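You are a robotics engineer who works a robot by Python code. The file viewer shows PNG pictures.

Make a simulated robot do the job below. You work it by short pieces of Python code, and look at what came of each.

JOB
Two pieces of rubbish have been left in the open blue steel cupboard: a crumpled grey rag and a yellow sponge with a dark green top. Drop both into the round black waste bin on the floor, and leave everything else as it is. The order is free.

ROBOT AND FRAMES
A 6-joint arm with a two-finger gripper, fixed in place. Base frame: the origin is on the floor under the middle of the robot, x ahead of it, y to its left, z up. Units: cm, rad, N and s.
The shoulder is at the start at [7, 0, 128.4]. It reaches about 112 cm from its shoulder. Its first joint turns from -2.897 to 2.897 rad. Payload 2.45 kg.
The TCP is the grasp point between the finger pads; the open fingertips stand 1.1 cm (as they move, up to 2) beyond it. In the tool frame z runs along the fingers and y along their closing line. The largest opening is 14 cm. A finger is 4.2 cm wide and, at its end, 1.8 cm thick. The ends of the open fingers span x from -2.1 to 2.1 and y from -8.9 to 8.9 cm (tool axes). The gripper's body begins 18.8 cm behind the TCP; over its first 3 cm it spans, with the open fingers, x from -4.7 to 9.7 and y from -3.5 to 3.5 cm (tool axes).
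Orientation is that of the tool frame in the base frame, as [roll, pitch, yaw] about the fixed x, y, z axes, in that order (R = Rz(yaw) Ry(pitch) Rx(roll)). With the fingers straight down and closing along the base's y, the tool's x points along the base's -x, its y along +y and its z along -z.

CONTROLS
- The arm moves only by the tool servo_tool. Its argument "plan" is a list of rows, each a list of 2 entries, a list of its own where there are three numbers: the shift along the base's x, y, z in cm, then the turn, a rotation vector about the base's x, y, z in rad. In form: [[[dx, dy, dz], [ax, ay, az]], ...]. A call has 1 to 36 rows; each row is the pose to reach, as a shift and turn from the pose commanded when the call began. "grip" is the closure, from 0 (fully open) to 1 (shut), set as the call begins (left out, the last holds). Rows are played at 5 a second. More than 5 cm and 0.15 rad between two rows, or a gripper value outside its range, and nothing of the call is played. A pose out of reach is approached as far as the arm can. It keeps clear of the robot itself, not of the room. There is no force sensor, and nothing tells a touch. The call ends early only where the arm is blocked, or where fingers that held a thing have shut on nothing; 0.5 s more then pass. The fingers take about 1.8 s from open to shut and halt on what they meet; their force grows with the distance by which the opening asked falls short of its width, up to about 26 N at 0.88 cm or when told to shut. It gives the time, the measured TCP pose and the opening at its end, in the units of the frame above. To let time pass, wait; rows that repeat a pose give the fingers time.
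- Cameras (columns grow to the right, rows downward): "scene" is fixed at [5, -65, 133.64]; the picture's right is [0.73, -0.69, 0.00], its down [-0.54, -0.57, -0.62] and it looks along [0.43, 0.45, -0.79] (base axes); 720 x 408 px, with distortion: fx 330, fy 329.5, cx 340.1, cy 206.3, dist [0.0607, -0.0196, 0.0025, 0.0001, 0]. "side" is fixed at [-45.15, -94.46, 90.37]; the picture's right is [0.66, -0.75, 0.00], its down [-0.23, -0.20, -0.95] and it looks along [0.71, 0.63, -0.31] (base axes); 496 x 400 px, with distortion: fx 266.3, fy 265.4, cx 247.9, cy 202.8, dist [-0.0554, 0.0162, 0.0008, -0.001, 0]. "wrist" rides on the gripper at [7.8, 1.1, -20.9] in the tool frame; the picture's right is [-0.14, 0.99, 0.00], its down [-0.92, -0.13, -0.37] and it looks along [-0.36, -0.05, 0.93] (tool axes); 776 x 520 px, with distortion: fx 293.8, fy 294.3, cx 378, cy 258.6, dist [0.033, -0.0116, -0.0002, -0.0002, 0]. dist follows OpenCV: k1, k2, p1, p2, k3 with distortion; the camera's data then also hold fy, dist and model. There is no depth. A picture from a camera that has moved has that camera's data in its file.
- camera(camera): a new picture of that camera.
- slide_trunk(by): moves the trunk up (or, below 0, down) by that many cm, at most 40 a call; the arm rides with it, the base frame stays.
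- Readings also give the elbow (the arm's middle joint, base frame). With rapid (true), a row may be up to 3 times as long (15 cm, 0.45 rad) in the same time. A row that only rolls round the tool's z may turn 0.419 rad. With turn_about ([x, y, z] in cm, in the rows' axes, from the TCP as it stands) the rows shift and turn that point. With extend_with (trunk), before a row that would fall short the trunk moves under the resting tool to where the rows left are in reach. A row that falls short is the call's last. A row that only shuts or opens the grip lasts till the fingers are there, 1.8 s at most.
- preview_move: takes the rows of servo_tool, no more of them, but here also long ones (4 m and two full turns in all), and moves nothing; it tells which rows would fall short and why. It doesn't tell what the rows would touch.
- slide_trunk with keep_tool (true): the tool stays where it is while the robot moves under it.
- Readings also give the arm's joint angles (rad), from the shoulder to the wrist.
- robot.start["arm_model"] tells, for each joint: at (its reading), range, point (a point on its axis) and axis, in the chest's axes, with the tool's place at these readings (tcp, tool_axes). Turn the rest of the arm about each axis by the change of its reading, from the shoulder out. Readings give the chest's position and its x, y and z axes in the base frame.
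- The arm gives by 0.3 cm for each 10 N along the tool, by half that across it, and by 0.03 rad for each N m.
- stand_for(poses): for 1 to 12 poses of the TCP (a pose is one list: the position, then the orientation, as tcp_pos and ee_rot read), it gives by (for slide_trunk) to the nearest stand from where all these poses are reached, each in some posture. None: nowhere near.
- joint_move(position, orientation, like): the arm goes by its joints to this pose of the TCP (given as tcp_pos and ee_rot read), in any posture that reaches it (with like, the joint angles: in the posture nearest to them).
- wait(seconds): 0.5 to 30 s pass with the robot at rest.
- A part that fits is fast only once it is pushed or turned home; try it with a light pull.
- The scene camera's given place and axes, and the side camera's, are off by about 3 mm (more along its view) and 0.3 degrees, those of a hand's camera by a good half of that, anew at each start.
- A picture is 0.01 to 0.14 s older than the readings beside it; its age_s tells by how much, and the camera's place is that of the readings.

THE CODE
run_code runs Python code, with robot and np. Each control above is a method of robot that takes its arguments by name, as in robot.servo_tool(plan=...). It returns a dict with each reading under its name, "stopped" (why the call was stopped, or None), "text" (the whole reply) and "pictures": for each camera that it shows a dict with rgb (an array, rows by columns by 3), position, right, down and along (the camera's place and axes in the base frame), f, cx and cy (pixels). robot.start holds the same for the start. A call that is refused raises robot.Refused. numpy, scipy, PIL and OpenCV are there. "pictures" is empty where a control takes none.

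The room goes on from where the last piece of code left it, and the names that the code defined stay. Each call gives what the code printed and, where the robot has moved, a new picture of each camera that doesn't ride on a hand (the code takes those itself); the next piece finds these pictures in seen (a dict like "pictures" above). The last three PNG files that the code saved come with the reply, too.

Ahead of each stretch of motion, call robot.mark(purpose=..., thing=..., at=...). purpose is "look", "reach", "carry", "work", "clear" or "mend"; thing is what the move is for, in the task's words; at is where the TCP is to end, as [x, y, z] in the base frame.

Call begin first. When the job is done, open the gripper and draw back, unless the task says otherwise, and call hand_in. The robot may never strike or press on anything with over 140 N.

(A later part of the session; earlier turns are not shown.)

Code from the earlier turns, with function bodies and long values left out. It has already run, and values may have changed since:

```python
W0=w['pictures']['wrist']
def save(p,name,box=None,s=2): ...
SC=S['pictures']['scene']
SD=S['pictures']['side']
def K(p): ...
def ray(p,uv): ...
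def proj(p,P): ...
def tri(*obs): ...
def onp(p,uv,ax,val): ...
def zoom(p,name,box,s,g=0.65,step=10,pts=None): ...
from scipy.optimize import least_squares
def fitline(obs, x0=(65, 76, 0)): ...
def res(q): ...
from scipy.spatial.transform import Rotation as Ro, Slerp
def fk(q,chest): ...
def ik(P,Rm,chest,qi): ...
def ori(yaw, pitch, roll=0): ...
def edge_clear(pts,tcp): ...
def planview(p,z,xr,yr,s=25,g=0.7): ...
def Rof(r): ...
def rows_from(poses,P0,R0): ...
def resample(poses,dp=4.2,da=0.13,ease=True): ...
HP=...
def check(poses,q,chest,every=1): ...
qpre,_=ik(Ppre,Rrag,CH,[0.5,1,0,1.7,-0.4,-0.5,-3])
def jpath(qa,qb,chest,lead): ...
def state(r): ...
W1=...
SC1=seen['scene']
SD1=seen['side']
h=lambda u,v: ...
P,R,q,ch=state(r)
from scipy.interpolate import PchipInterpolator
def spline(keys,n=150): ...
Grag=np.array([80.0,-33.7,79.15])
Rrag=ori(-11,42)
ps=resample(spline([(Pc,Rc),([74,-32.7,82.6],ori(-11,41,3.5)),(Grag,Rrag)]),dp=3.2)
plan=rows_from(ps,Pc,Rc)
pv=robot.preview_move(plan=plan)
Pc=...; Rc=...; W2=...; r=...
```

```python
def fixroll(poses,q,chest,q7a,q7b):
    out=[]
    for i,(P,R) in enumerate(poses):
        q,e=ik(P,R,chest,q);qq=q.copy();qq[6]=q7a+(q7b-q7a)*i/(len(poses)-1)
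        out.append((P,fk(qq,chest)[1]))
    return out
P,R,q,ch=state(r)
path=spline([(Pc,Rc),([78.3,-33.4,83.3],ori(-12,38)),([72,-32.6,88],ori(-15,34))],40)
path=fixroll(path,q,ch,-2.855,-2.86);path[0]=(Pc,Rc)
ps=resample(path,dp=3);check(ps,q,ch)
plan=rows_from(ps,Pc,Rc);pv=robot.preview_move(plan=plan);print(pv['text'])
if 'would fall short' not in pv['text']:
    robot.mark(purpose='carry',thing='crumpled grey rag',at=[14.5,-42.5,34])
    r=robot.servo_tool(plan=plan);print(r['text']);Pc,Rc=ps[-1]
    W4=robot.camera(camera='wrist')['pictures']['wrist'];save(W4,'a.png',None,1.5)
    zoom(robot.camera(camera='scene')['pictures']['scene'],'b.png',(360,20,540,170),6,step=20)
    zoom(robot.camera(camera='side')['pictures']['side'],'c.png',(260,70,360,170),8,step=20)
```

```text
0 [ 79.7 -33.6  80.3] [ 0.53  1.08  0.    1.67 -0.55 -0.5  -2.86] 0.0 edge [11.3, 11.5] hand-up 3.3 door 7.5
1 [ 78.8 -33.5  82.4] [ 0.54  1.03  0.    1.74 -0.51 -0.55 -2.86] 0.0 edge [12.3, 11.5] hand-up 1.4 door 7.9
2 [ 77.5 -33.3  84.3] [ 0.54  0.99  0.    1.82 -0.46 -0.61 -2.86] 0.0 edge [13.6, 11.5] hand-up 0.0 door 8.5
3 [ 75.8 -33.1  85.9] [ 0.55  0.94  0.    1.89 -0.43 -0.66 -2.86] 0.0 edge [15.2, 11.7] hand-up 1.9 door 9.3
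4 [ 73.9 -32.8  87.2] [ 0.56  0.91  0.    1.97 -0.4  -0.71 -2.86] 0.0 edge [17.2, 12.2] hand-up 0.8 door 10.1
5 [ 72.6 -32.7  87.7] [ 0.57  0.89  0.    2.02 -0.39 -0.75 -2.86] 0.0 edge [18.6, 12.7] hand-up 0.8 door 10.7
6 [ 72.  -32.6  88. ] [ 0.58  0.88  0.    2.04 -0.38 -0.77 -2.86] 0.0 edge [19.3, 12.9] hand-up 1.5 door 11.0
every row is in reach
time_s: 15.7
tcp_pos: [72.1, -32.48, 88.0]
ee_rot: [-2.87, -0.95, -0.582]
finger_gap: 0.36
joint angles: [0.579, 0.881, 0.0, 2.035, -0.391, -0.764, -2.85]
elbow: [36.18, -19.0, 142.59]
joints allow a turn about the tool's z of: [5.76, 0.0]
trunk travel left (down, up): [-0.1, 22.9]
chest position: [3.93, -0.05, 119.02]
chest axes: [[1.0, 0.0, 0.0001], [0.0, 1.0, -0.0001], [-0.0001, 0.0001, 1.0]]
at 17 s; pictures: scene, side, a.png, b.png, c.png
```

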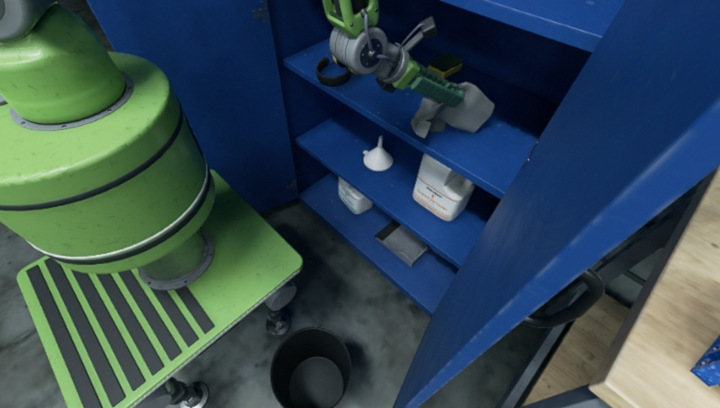

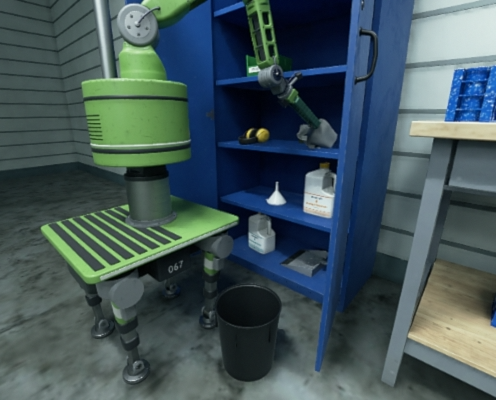

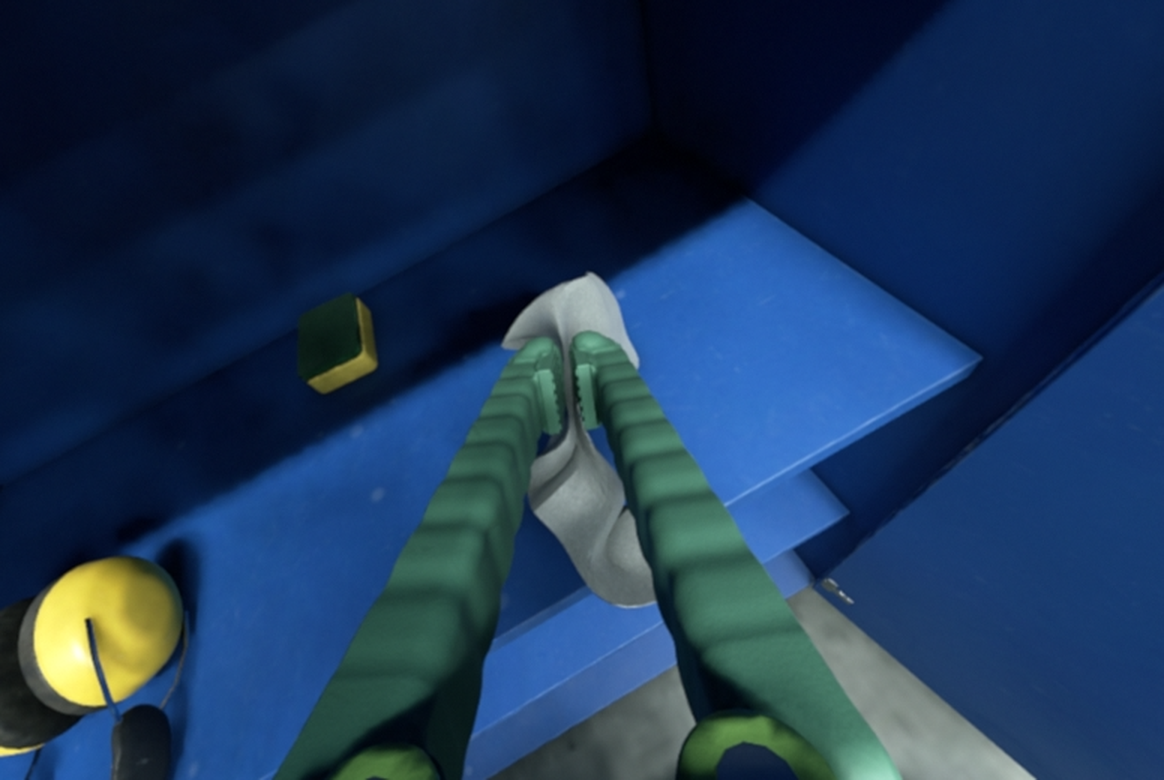

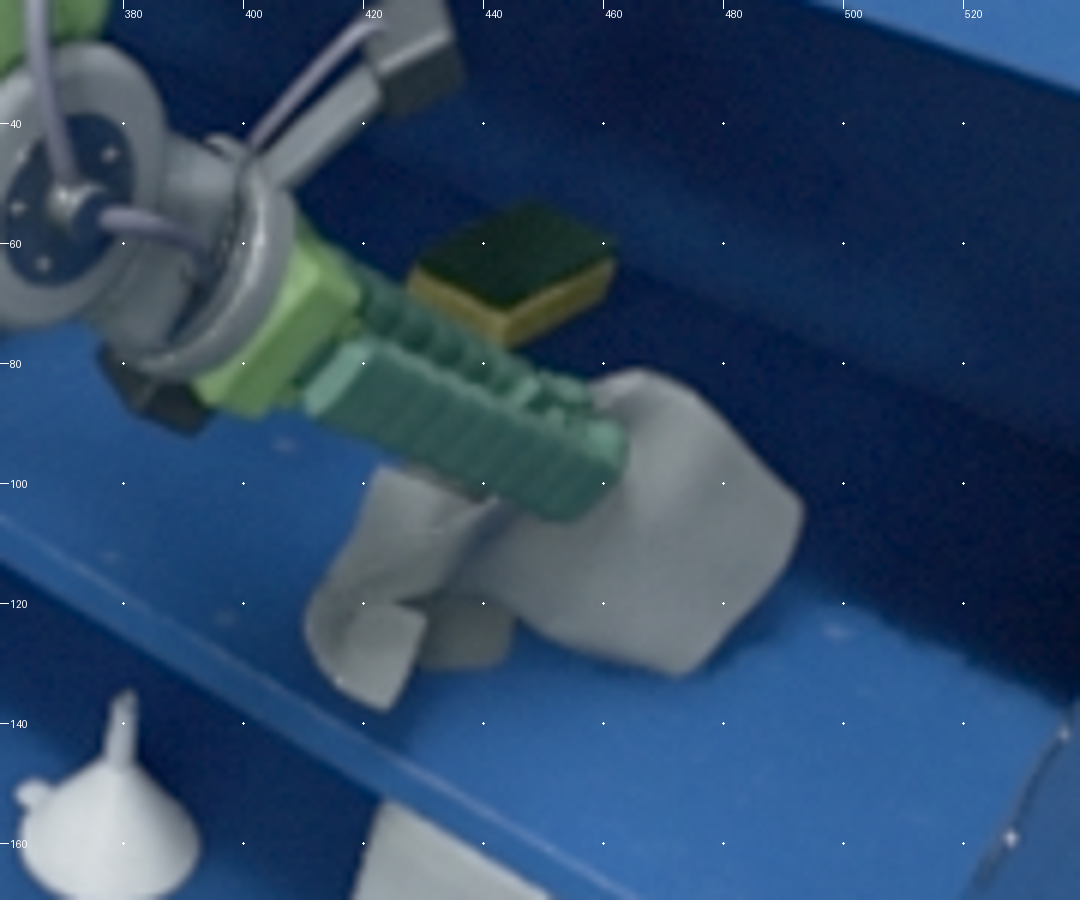

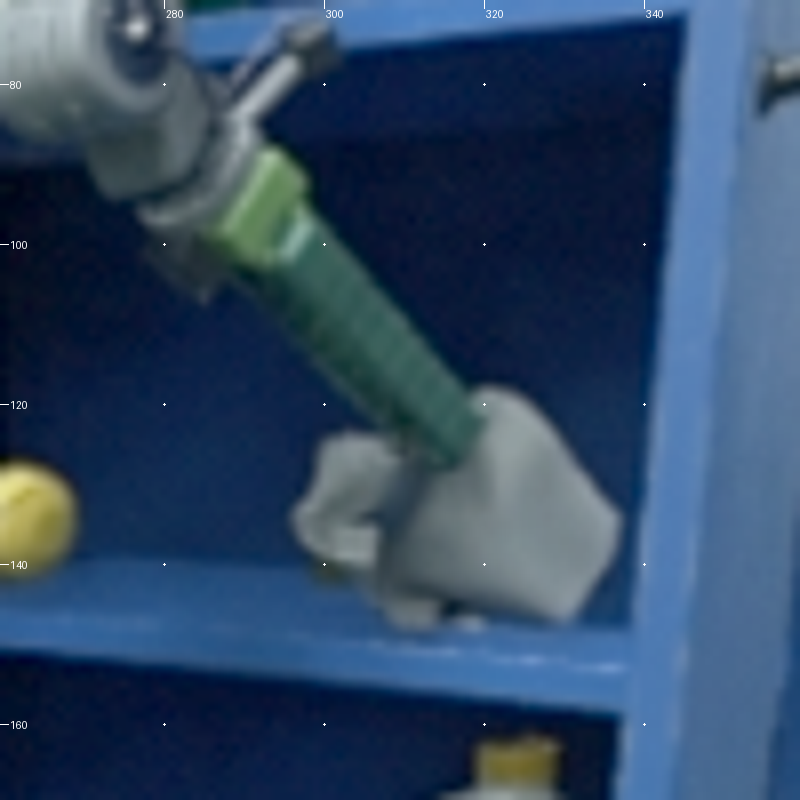

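```python
P,R,q,ch=state(r)
def radyaw(P): return np.degrees(np.arctan2(P[1],P[0]-6.94))
def key(P,pitch,dy=0): return (np.array(P,float),ori(radyaw(P)+dy,pitch))
path=spline([(Pc,Rc),key([56,-35,88],38,9),key([40,-41,77],52,5),key([23,-43.3,59],66,1),key([14.8,-43,47],72)],70)
path=fixroll(path,q,ch,-2.86,-2.8);path[0]=(Pc,Rc)
ps=resample(path,dp=4.0);check(ps,q,ch,2)
plan=rows_from(ps,Pc,Rc);pv=robot.preview_move(plan=plan);print(len(plan),pv['text'])
```

```text
0 [ 70.1 -32.8  88. ] [ 0.59  0.86  0.    2.08 -0.36 -0.78 -2.86] 0.0 edge [20.8, 13.8] hand-up 3.1 door 11.4
2 [ 62.7 -33.7  88. ] [ 0.65  0.81  0.    2.25 -0.3  -0.85 -2.85] 0.0 edge [26.8, 17.7] hand-up 9.6 door 13.0
4 [ 55.4 -35.2  88. ] [ 0.74  0.76  0.    2.39 -0.26 -0.91 -2.85] 0.0 edge [32.4, 21.9] hand-up 15.9 door 14.3
6 [ 48.9 -37.5  85.1] [ 0.82  0.78  0.    2.43 -0.21 -0.87 -2.84] 0.0 edge [35.5, 27.7] hand-up 20.2 door 14.7
8 [ 43.7 -39.9  80.4] [ 0.9   0.86  0.    2.41 -0.16 -0.85 -2.84] 0.0 edge [37.2, 33.7] hand-up 24.4 door 14.9
10 [ 38.2 -41.3  75.5] [ 0.97  0.96  0.    2.38 -0.11 -0.83 -2.83] 0.0 edge [38.7, 39.1] hand-up 29.6 door 16.1
12 [ 32.9 -42.3  70.3] [ 1.06  1.07  0.    2.33 -0.09 -0.82 -2.82] 0.0 edge [40.7, 43.9] hand-up 35.4 door 17.6
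14 [ 27.8 -43.   64.8] [ 1.15  1.19  0.    2.25 -0.06 -0.79 -2.82] 0.0 edge [42.5, 47.6] hand-up 40.7 door 18.1
16 [ 23.  -43.3  59. ] [ 1.22  1.31  0.    2.15 -0.02 -0.74 -2.81] 0.0 edge [44.5, 51.3] hand-up 46.5 door 18.0
18 [ 18.6 -43.3  53. ] [ 1.31  1.44  0.    2.03 -0.01 -0.69 -2.81] 0.0 edge [47.9, 56.1] hand-up 53.1 door 18.3
20 [ 15.4 -43.1  48. ] [ 1.38  1.55  0.    1.91 -0.   -0.63 -2.8 ] 0.0 edge [50.8, 60.1] hand-up 58.5 door 18.8
21 [ 14.8 -43.   47. ] [ 1.39  1.57  0.    1.88  0.   -0.62 -2.8 ] 0.0 edge [51.4, 60.9] hand-up 59.5 door 18.9
22 every row is in reach
at 17 s; pictures: scene, side
```

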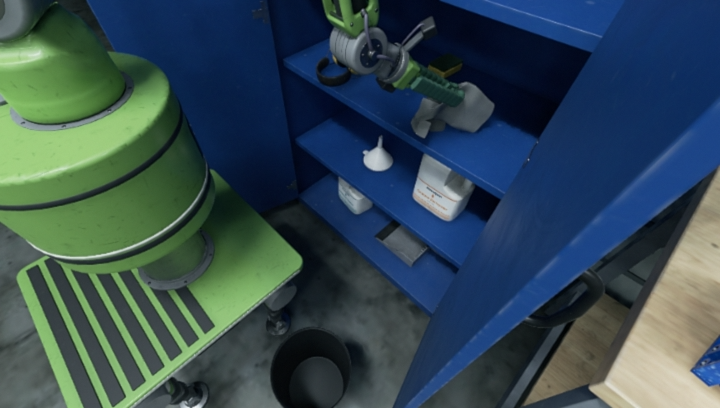

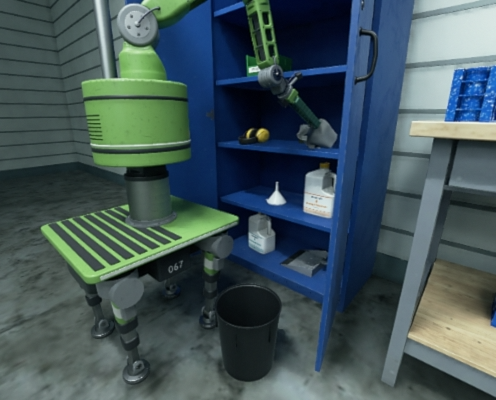

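```python
robot.mark(purpose='carry',thing='crumpled grey rag',at=[14.8,-43,47])
r=robot.servo_tool(plan=plan);print(r['text']);Pc,Rc=ps[-1]
def cam(n): return robot.camera(camera=n)['pictures'][n]
W5=cam('wrist');SC5=cam('scene');SD5=cam('side')
th=np.linspace(0,2*np.pi,24,endpoint=False);RIM=np.c_[14.6+11.9*np.cos(th),-42.5+11.9*np.sin(th),np.full(24,26.8)]
zoom(W5,'a.png',(240,180,540,480),3.5,step=20,pts=RIM)
zoom(SC5,'b.png',(220,230,400,408),6,step=20,pts=RIM)
zoom(SD5,'c.png',(180,170,320,340),6,step=20,pts=RIM)
```

```text
time_s: 21.5
tcp_pos: [14.78, -42.83, 46.85]
ee_rot: [-3.029, -0.293, -1.748]
finger_gap: 0.36
joint angles: [1.396, 1.571, 0.0, 1.881, -0.012, -0.625, -2.798]
elbow: [14.51, -41.11, 115.0]
joints allow a turn about the tool's z of: [5.76, -0.175]
trunk travel left (down, up): [-0.1, 22.9]
chest position: [3.92, -0.07, 119.02]
chest axes: [[1.0, 0.0, 0.0002], [0.0, 1.0, 0.0], [-0.0002, 0.0, 1.0]]
at 22 s; pictures: scene, side, a.png, b.png, c.png
```

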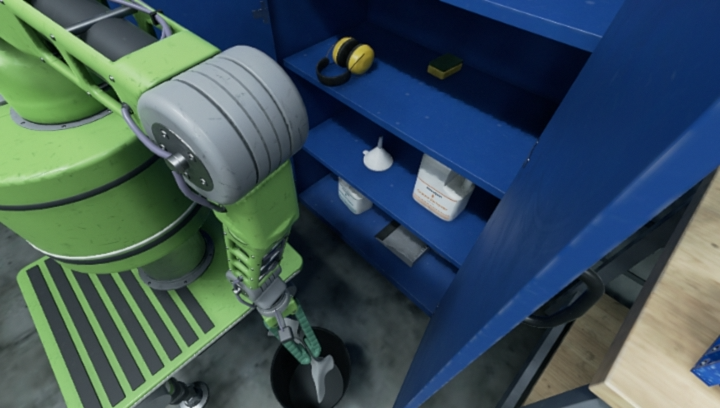

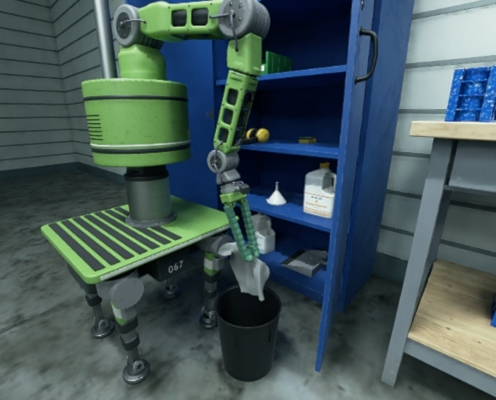

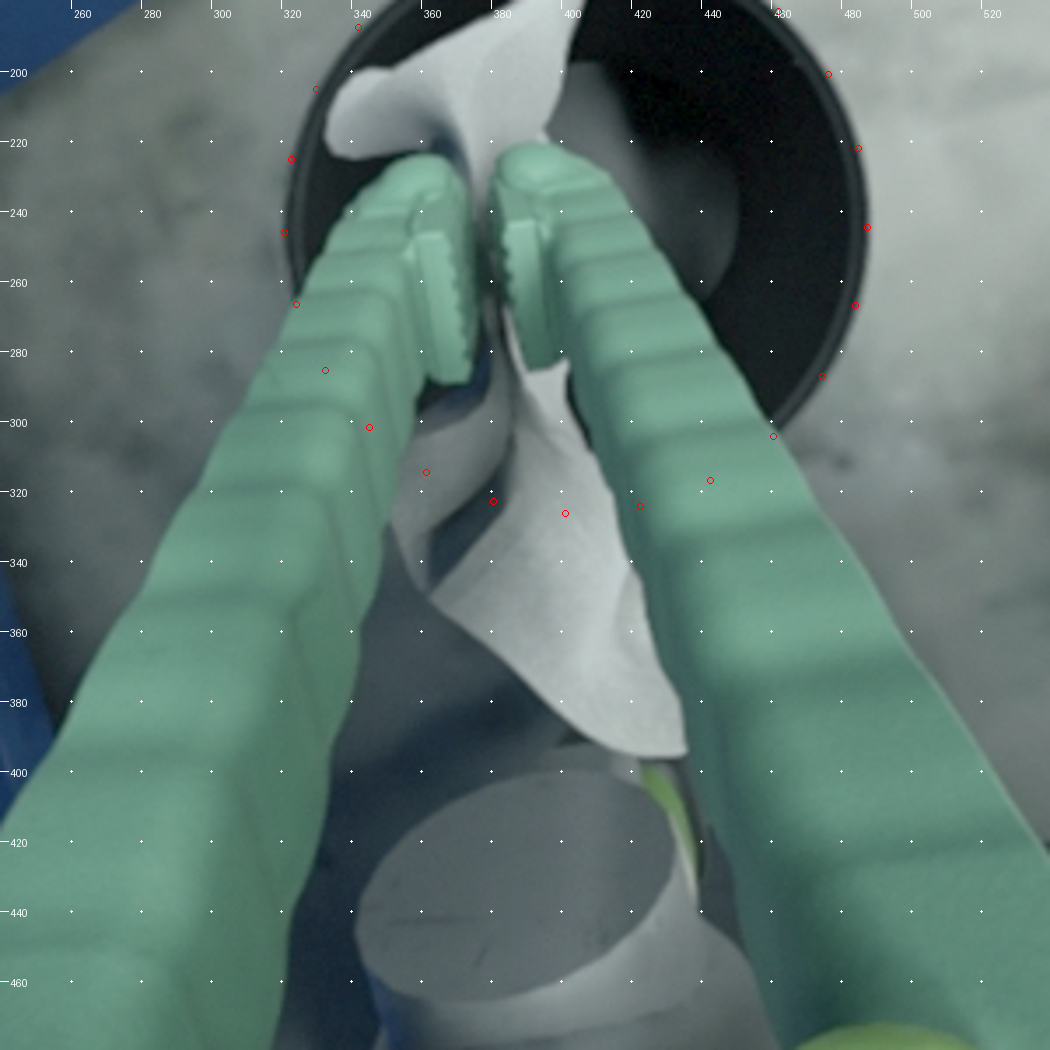

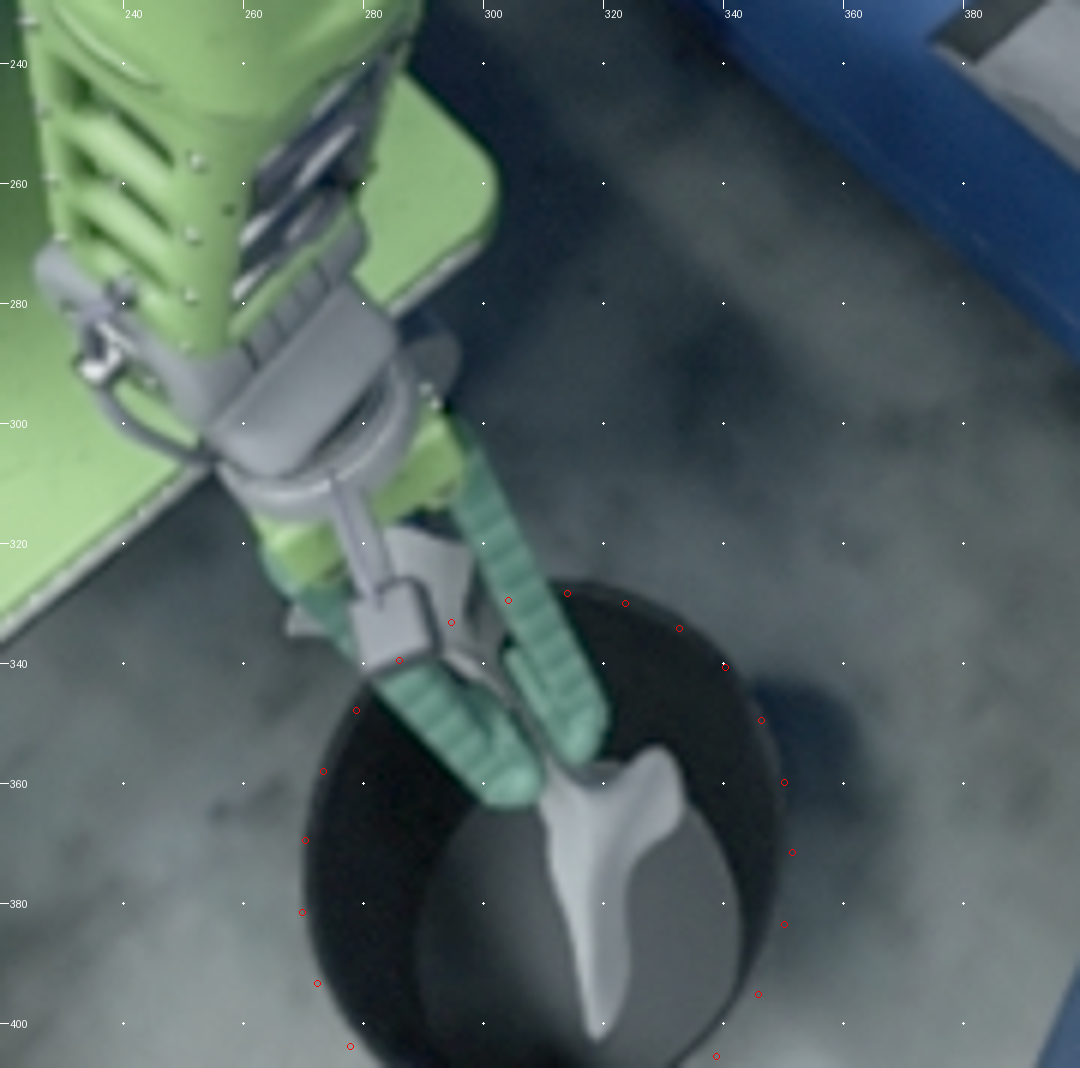

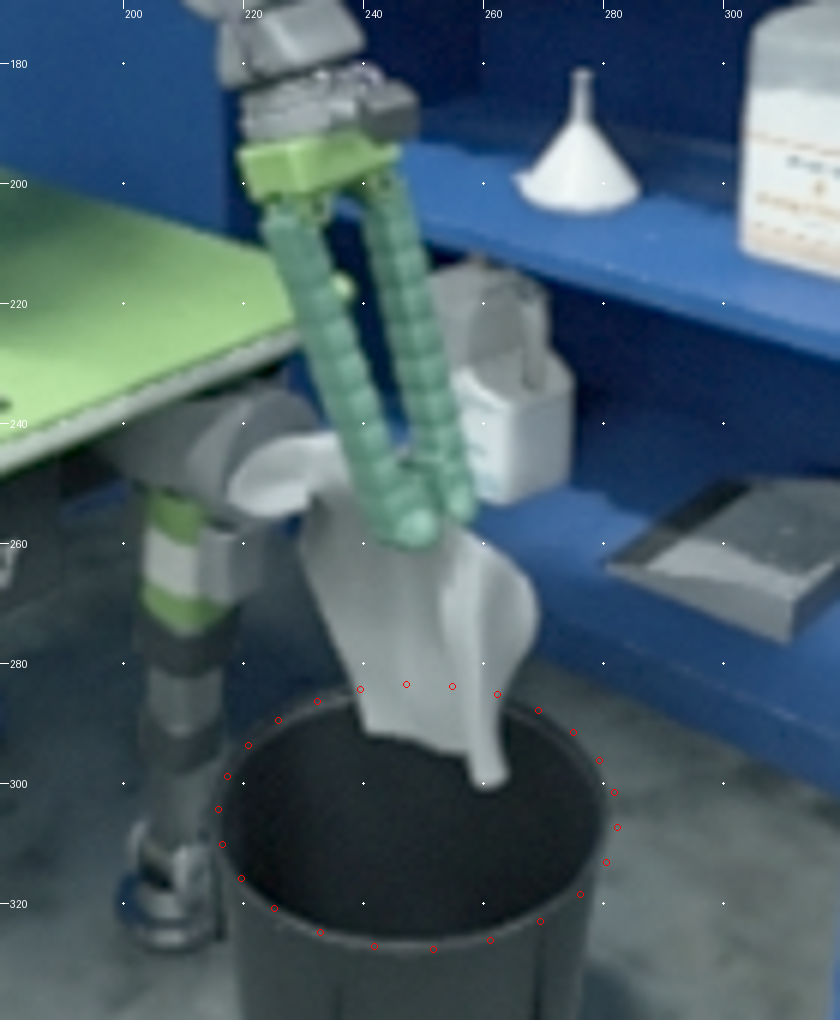

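```python
zoom(W5,'a.png',(290,130,520,330),5,step=20,pts=RIM)
print('rear tip',tri((W5,(436,394)),(SC5,(267,334.5)),(SD5,(217.5,252))))
print('front tip',tri((SC5,(319,403)),(SD5,(261,300))))
print('side lobe',tri((W5,(333,216)),(SC5,(332,360)),(SD5,(269,271))))
obs=[(W5,uv) for uv in [(322,243),(487.5,243),(461,304),(345,181),(459,182)]]+[(W0,uv) for uv in [(392,112),(355.3,152),(391,191),(428,151)]]+[(SD5,uv) for uv in [(215,305),(281,305),(248,328)]]+[(SC5,uv) for uv in [(314,325.5),(270,373),(350.5,365)]]
s=least_squares(res,[14,-42,27,12]);print('bin',s.x.round(2),np.round(s.fun,2))
P,R,q,ch=state(r)
for z in (30,27,24):
  for p in (66,72):
    qq,e=ik(*key([14.6,-44,z],p),ch,q);print(z,p,qq.round(2),round(e,2),fk(qq,ch)[2][5].round(1))
```

```text
rear tip (array([ 11.63, -30.88,  44.64]), [2.04, 1.73, 0.61])
front tip (array([ 10.48, -51.23,  35.07]), [0.13, 0.13])
side lobe (array([ 19.09, -47.44,  40.17]), [0.18, 0.25, 0.12])
bin [ 14.56 -42.36  26.78  11.92] [-0.12 -0.08 -0.11  0.44 -0.17  0.2   0.12 -0.26 -0.48  0.16 -0.42  0.14
  0.84 -0.15 -0.11]
30 66 [ 1.4   2.01  0.    1.34  0.   -0.63 -3.14] 0.0 [ 12.4 -31.2  59.2]
30 72 [ 1.4   1.97  0.    1.32  0.   -0.47 -3.14] 0.0 [ 12.9 -34.3  60.4]
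27 66 [ 1.4   2.09  0.    1.22  0.   -0.59 -3.14] 0.0 [ 12.4 -31.2  56.2]
27 72 [ 1.4   2.06  0.    1.19  0.   -0.42 -3.14] 0.0 [ 12.9 -34.3  57.4]
24 66 [ 1.4   2.18  0.    1.07  0.   -0.53 -3.14] 0.0 [ 12.4 -31.2  53.2]
24 72 [ 1.4   2.15  0.    1.05  0.   -0.37 -3.14] 0.0 [ 12.9 -34.3  54.4]
at 22 s; pictures: a.png
```

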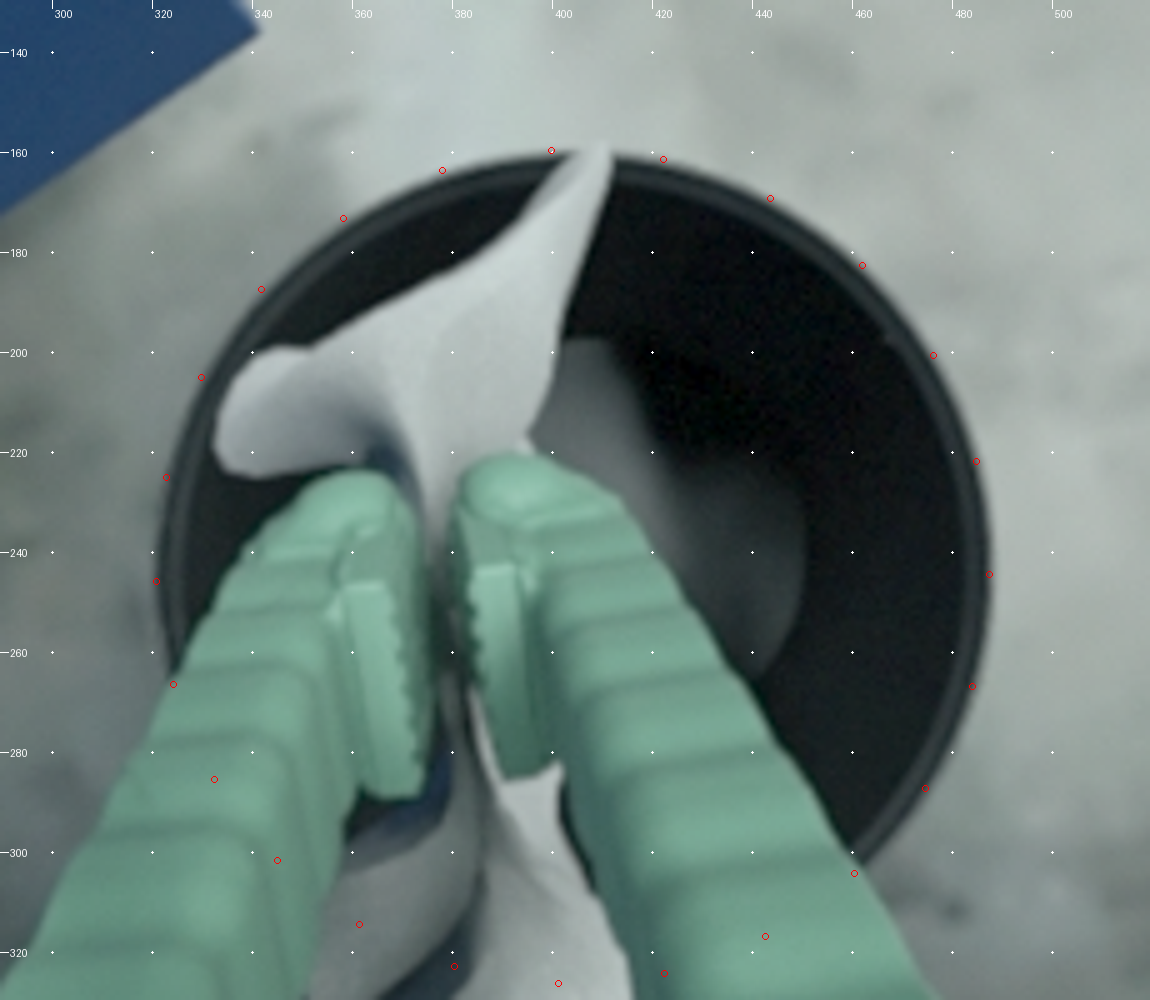

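```python
path=spline([(Pc,Rc),key([15.3,-43,37],73.5),key([15.2,-44.8,28.5],75)],30)
path=fixroll(path,q,ch,-2.8,-2.8);path[0]=(Pc,Rc)
ps=resample(path,dp=3.2)
plan=rows_from(ps,Pc,Rc);pv=robot.preview_move(plan=plan);print(len(plan),pv['text'])
if 'would fall short' not in pv['text']:
    robot.mark(purpose='carry',thing='crumpled grey rag',at=[15.2,-44.8,28.5])
    r=robot.servo_tool(plan=plan);print(r['text']);Pc,Rc=ps[-1]
    W6=cam('wrist')
    if r['stopped'] is None:
        robot.mark(purpose='clear',thing='crumpled grey rag',at=[15.2,-44.8,28.5])
        r=robot.servo_tool(plan=[[[0,0,0],[0,0,0]]],grip=0.25);print(r['text'])
    W7=cam('wrist');save(W6,'a.png',None,1.5);save(W7,'b.png',None,1.5)
```

```text
8 every row is in reach
time_s: 24.8
tcp_pos: [15.16, -44.64, 28.49]
ee_rot: [-3.053, -0.247, -1.738]
finger_gap: 0.36
joint angles: [1.391, 2.004, 0.0, 1.215, -0.002, -0.34, -2.803]
elbow: [13.33, -35.45, 97.89]
joints allow a turn about the tool's z of: [5.76, -0.175]
trunk travel left (down, up): [-0.1, 22.9]
chest position: [3.95, -0.06, 119.02]
chest axes: [[1.0, 0.0, -0.0001], [0.0, 1.0, 0.0], [0.0001, 0.0, 1.0]]
time_s: 26.7
tcp_pos: [15.15, -44.6, 28.47]
ee_rot: [-3.052, -0.249, -1.737]
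finger_gap: 10.5
joint angles: [1.391, 2.005, 0.0, 1.216, -0.002, -0.344, -2.803]
elbow: [13.33, -35.45, 97.89]
joints allow a turn about the tool's z of: [5.76, -0.175]
trunk travel left (down, up): [-0.1, 22.9]
chest position: [3.94, -0.06, 119.02]
chest axes: [[1.0, 0.0, 0.0], [0.0, 1.0, 0.0], [0.0, 0.0, 1.0]]
at 27 s; pictures: scene, side, a.png, b.png
```

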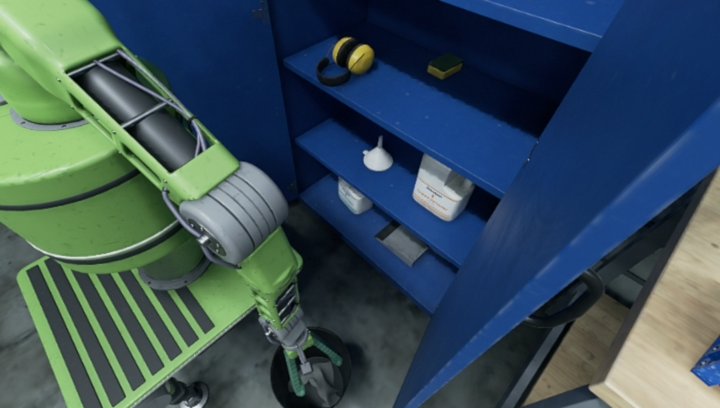

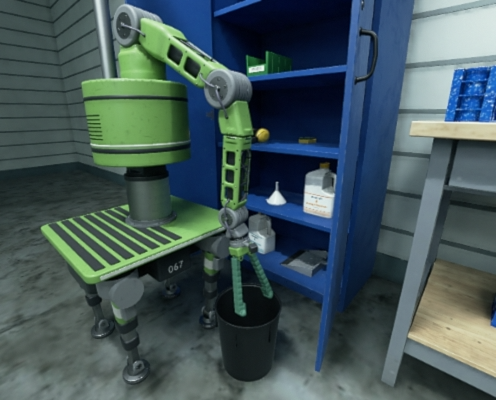

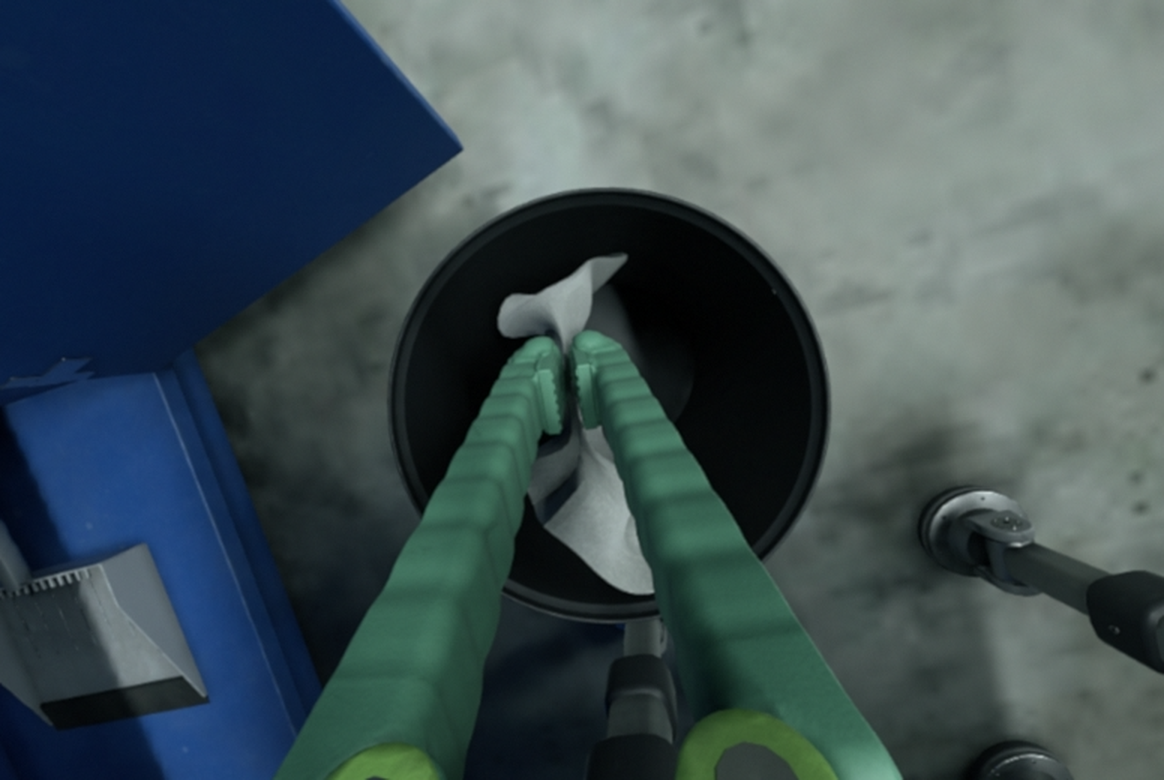

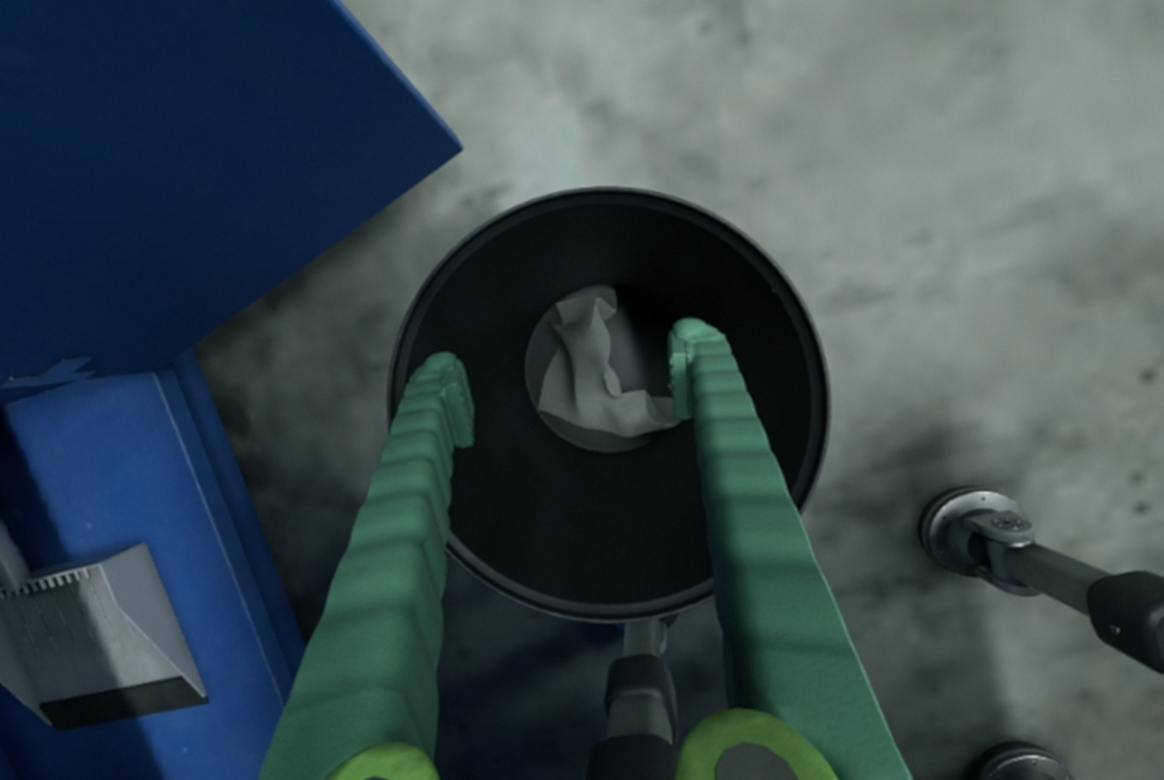

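```python
g=lambda u,v:(u/1.5-.17,v/1.5-.17)
print('LB',tri((SC,(426.5,71.5)),(W1,(203,180.5)),(W2,g(206,319))))
print('RB',tri((SC,(441.5,79.5)),(W1,(238.5,164.5)),(W2,g(294,297))))
print('top LF',tri((SC,(429,61.5)),(W1,(184.5,165)),(W2,g(162,287))))
print('top RF',tri((SC,(443,69.5)),(W1,(223,148.5)),(W2,g(260,267))))
print('top LBk',tri((SC,(448,52)),(W1,(185.5,128)),(W2,g(187,190))))
print('top RBk',tri((SC,(463,59.5)),(W1,(220.5,112.5)),(W2,g(272,172))))
print('muff',tri((SC1,(363,54)),(W1,h(140,606)),(SD,(262,134.5))), 'band',onp(W1,h(222,740),2,76.3),onp(W1,h(222,740),2,79))
P,R,q,ch=state(r)
def forebox(q,ch,hw=3.6):
    _,_,pts,ax=fk(q,ch);a=ax[4];b=ax[5];c=np.cross(a,b)
    return np.array([pts[5]-a*s+b*i*hw+c*j*hw for s in np.arange(0,36,1.5) for i in(-1,1) for j in(-1,1)])
zoom(seen['side'],'a.png',(190,60,290,250),6,step=20,pts=forebox(q,ch))
def upclear(H): return np.hypot(np.maximum(65.5-H[:,0],0),np.maximum(np.maximum(108.2-H[:,2],H[:,2]-110.7),0)).min()
for x in (96,97):
  for o in [(0,10,4),(0,13,4),(0,16,4),(-3,13,5),(2,13,3)]:
    Rm=ori(*o);G=np.array([x,-14.6,79.1]);qq,e=ik(G,Rm,ch,[.2,1.4,0,1.3,-.2,-.9,-3])
    low=(G+np.array([[-7,0,-20],[-2.1,7,1.6],[-2.1,-7,1.6]])@Rm.T)[:,2]
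    print(x,o,qq.round(2),'forearm clear',round(upclear(forebox(qq,ch)),1),'low',low.round(1))
```

```text
LB (array([ 94.75, -11.09,  75.83]), [0.16, 0.07, 0.1])
RB (array([ 94.39, -17.25,  75.83]), [0.17, 0.07, 0.16])
top LF (array([ 95.38, -10.72,  78.81]), [0.11, 0.01, 0.1])
top RF (array([ 94.08, -17.21,  79.21]), [0.31, 0.02, 0.29])
top LBk (array([104.98, -11.21,  78.56]), [0.14, 0.09, 0.06])
top RBk (array([103.27, -17.95,  79.16]), [0.21, 0.1, 0.2])
muff (array([78.95,  3.54, 81.03]), [1.05, 0.8, 0.31]) band [70.43  2.36 76.3 ] [68.65 -0.88 79.  ]
96 (0, 10, 4) [ 0.25  1.47  0.    1.3  -0.28 -1.04 -2.97] forearm clear 5.4 low [75.7 76.3 77.2]
96 (0, 13, 4) [ 0.25  1.44  0.    1.32 -0.29 -0.98 -2.96] forearm clear 4.7 low [76.8 76.2 77.2]
96 (0, 16, 4) [ 0.24  1.41  0.    1.34 -0.3  -0.91 -2.95] forearm clear 4.0 low [77.9 76.2 77.1]
96 (-3, 13, 5) [ 0.22  1.44  0.    1.34 -0.2  -0.98 -2.98] forearm clear 4.7 low [76.8 76.1 77.3]
96 (2, 13, 3) [ 0.26  1.44  0.    1.31 -0.35 -0.98 -2.96] forearm clear 4.7 low [76.8 76.3 77.1]
97 (0, 10, 4) [ 0.24  1.49  0.    1.26 -0.28 -1.01 -2.96] forearm clear 5.1 low [75.7 76.3 77.2]
97 (0, 13, 4) [ 0.24  1.45  0.    1.28 -0.29 -0.95 -2.96] forearm clear 4.4 low [76.8 76.2 77.2]
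97 (0, 16, 4) [ 0.24  1.42  0.    1.3  -0.3  -0.89 -2.95] forearm clear 3.6 low [77.9 76.2 77.1]
97 (-3, 13, 5) [ 0.22  1.45  0.    1.3  -0.2  -0.95 -2.98] forearm clear 4.4 low [76.8 76.1 77.3]
97 (2, 13, 3) [ 0.26  1.46  0.    1.27 -0.35 -0.95 -2.95] forearm clear 4.3 low [76.8 76.3 77.1]
at 27 s; pictures: a.png
```

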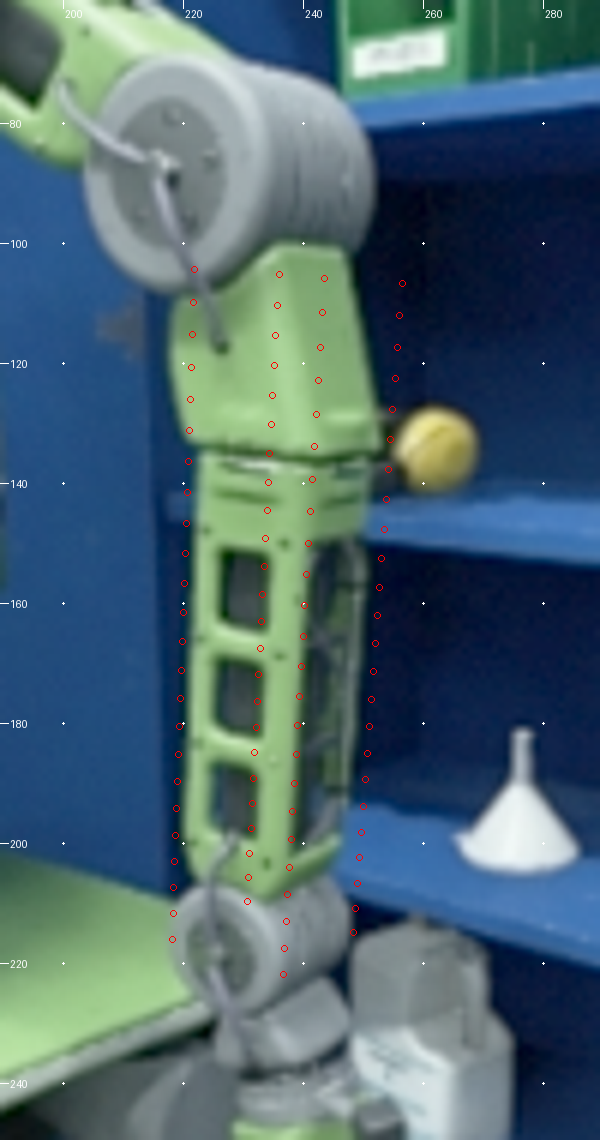

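```python
Rsp=ori(-0.5,18,4);Gsp=np.array([97.2,-14.25,79.35])
def minclear(poses,q,ch):
    f=[];hh=[];w=[];qs=[]
    for P,R in poses:
        q,e=ik(P,R,ch,q);qs.append(q);f.append(upclear(forebox(q,ch)));hh.append(upclear(P+HP@R.T));w.append(np.linalg.norm(fk(q,ch)[2][5][:2]-[4,0]))
    qs=np.array(qs);print('forearm',round(min(f),1),'hand',round(min(hh),1),'wrist radius',round(min(w),1),'qmin',qs.min(0).round(2),'qmax',qs.max(0).round(2))
    return min(f),min(hh),min(w)
path=spline([(Pc,Rc),key([16.5,-44.5,41],72),key([28,-43,61],63),key([46,-36.5,77],48,2),key([63,-23,84],32,6),([77,-15.3,83],ori(-4,22)),([87,-14.25,80.8],ori(-0.5,18))],90)
path=fixroll(path,q,ch,-2.8,-2.95);path[0]=(Pc,Rc)
ps=resample(path,dp=4.4);check(ps,q,ch,3);m=minclear(ps,q,ch)
plan=rows_from(ps,Pc,Rc);pv=robot.preview_move(plan=plan);print(len(plan),pv['text'])
print('lowest tip at the end',(ps[-1][0]+HP[:4]@ps[-1][1].T)[:,2].min())
if 'would fall short' not in pv['text'] and m[0]>3 and m[1]>3 and m[2]>30:
    robot.mark(purpose='reach',thing='yellow sponge with a dark green top',at=Gsp.tolist())
    r=robot.servo_tool(plan=plan);print(r['text']);Pc,Rc=ps[-1]
    W8=cam('wrist');zoom(W8,'a.png',(200,80,560,400),3.5,step=20)
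    zoom(cam('scene'),'b.png',(290,0,500,150),6,step=20)
```

```text
0 [ 15.2 -44.8  30.6] [ 1.39  1.95  0.    1.31  0.   -0.38 -2.8 ] 0.0 edge [55.4, 69.9] hand-up 69.8 door 16.1
3 [ 17.  -44.4  43. ] [ 1.35  1.66  0.    1.74 -0.01 -0.59 -2.82] 0.0 edge [50.5, 61.8] hand-up 60.0 door 17.3
6 [ 22.7 -43.8  54.1] [ 1.23  1.42  0.    2.03 -0.02 -0.73 -2.84] 0.0 edge [44.8, 53.6] hand-up 49.0 door 17.7
9 [ 30.5 -42.5  63.9] [ 1.08  1.22  0.    2.23 -0.02 -0.81 -2.85] 0.0 edge [39.7, 46.0] hand-up 38.5 door 18.5
12 [ 39.3 -39.5  72.3] [ 0.91  1.05  0.    2.35 -0.05 -0.91 -2.87] 0.0 edge [36.3, 39.5] hand-up 29.5 door 17.2
15 [ 48.9 -34.7  78.7] [ 0.73  0.96  0.    2.4  -0.08 -1.   -2.89] 0.0 edge [32.8, 31.4] hand-up 20.9 door 17.5
18 [ 57.8 -27.   83.1] [ 0.56  0.93  0.    2.41 -0.14 -1.13 -2.9 ] 0.0 edge [29.4, 24.4] hand-up 14.9 door 21.0
21 [ 67.9 -19.7  83.8] [ 0.39  1.01  0.    2.27 -0.18 -1.21 -2.92] 0.0 edge [23.5, 20.3] hand-up 9.3 door 24.5
24 [ 79.3 -14.9  82.7] [ 0.3   1.15  0.    1.97 -0.25 -1.18 -2.94] 0.0 edge [16.4, 19.0] hand-up 7.7 door 25.5
27 [ 87.  -14.2  80.8] [ 0.27  1.26  0.    1.7  -0.29 -1.09 -2.95] 0.0 edge [11.8, 19.5] hand-up 8.8 door 24.0
forearm 8.1 hand 7.2 wrist radius 33.9 qmin [ 0.27  0.93  0.    1.31 -0.29 -1.22 -2.95] qmax [ 1.39  1.95  0.    2.42  0.   -0.38 -2.8 ]
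28 every row is in reach
lowest tip at the end 77.3030478166286
time_s: 32.8
tcp_pos: [87.01, -14.3, 80.78]
ee_rot: [-2.747, -1.228, -0.428]
finger_gap: 10.5
joint angles: [0.276, 1.265, 0.0, 1.703, -0.284, -1.091, -2.955]
elbow: [46.36, -10.94, 127.86]
joints allow a turn about the tool's z of: [5.934, 0.0]
trunk travel left (down, up): [-0.1, 22.9]
chest position: [3.93, -0.06, 119.02]
chest axes: [[1.0, 0.0, 0.0001], [0.0, 1.0, 0.0], [-0.0001, 0.0, 1.0]]
at 33 s; pictures: scene, side, a.png, b.png
```

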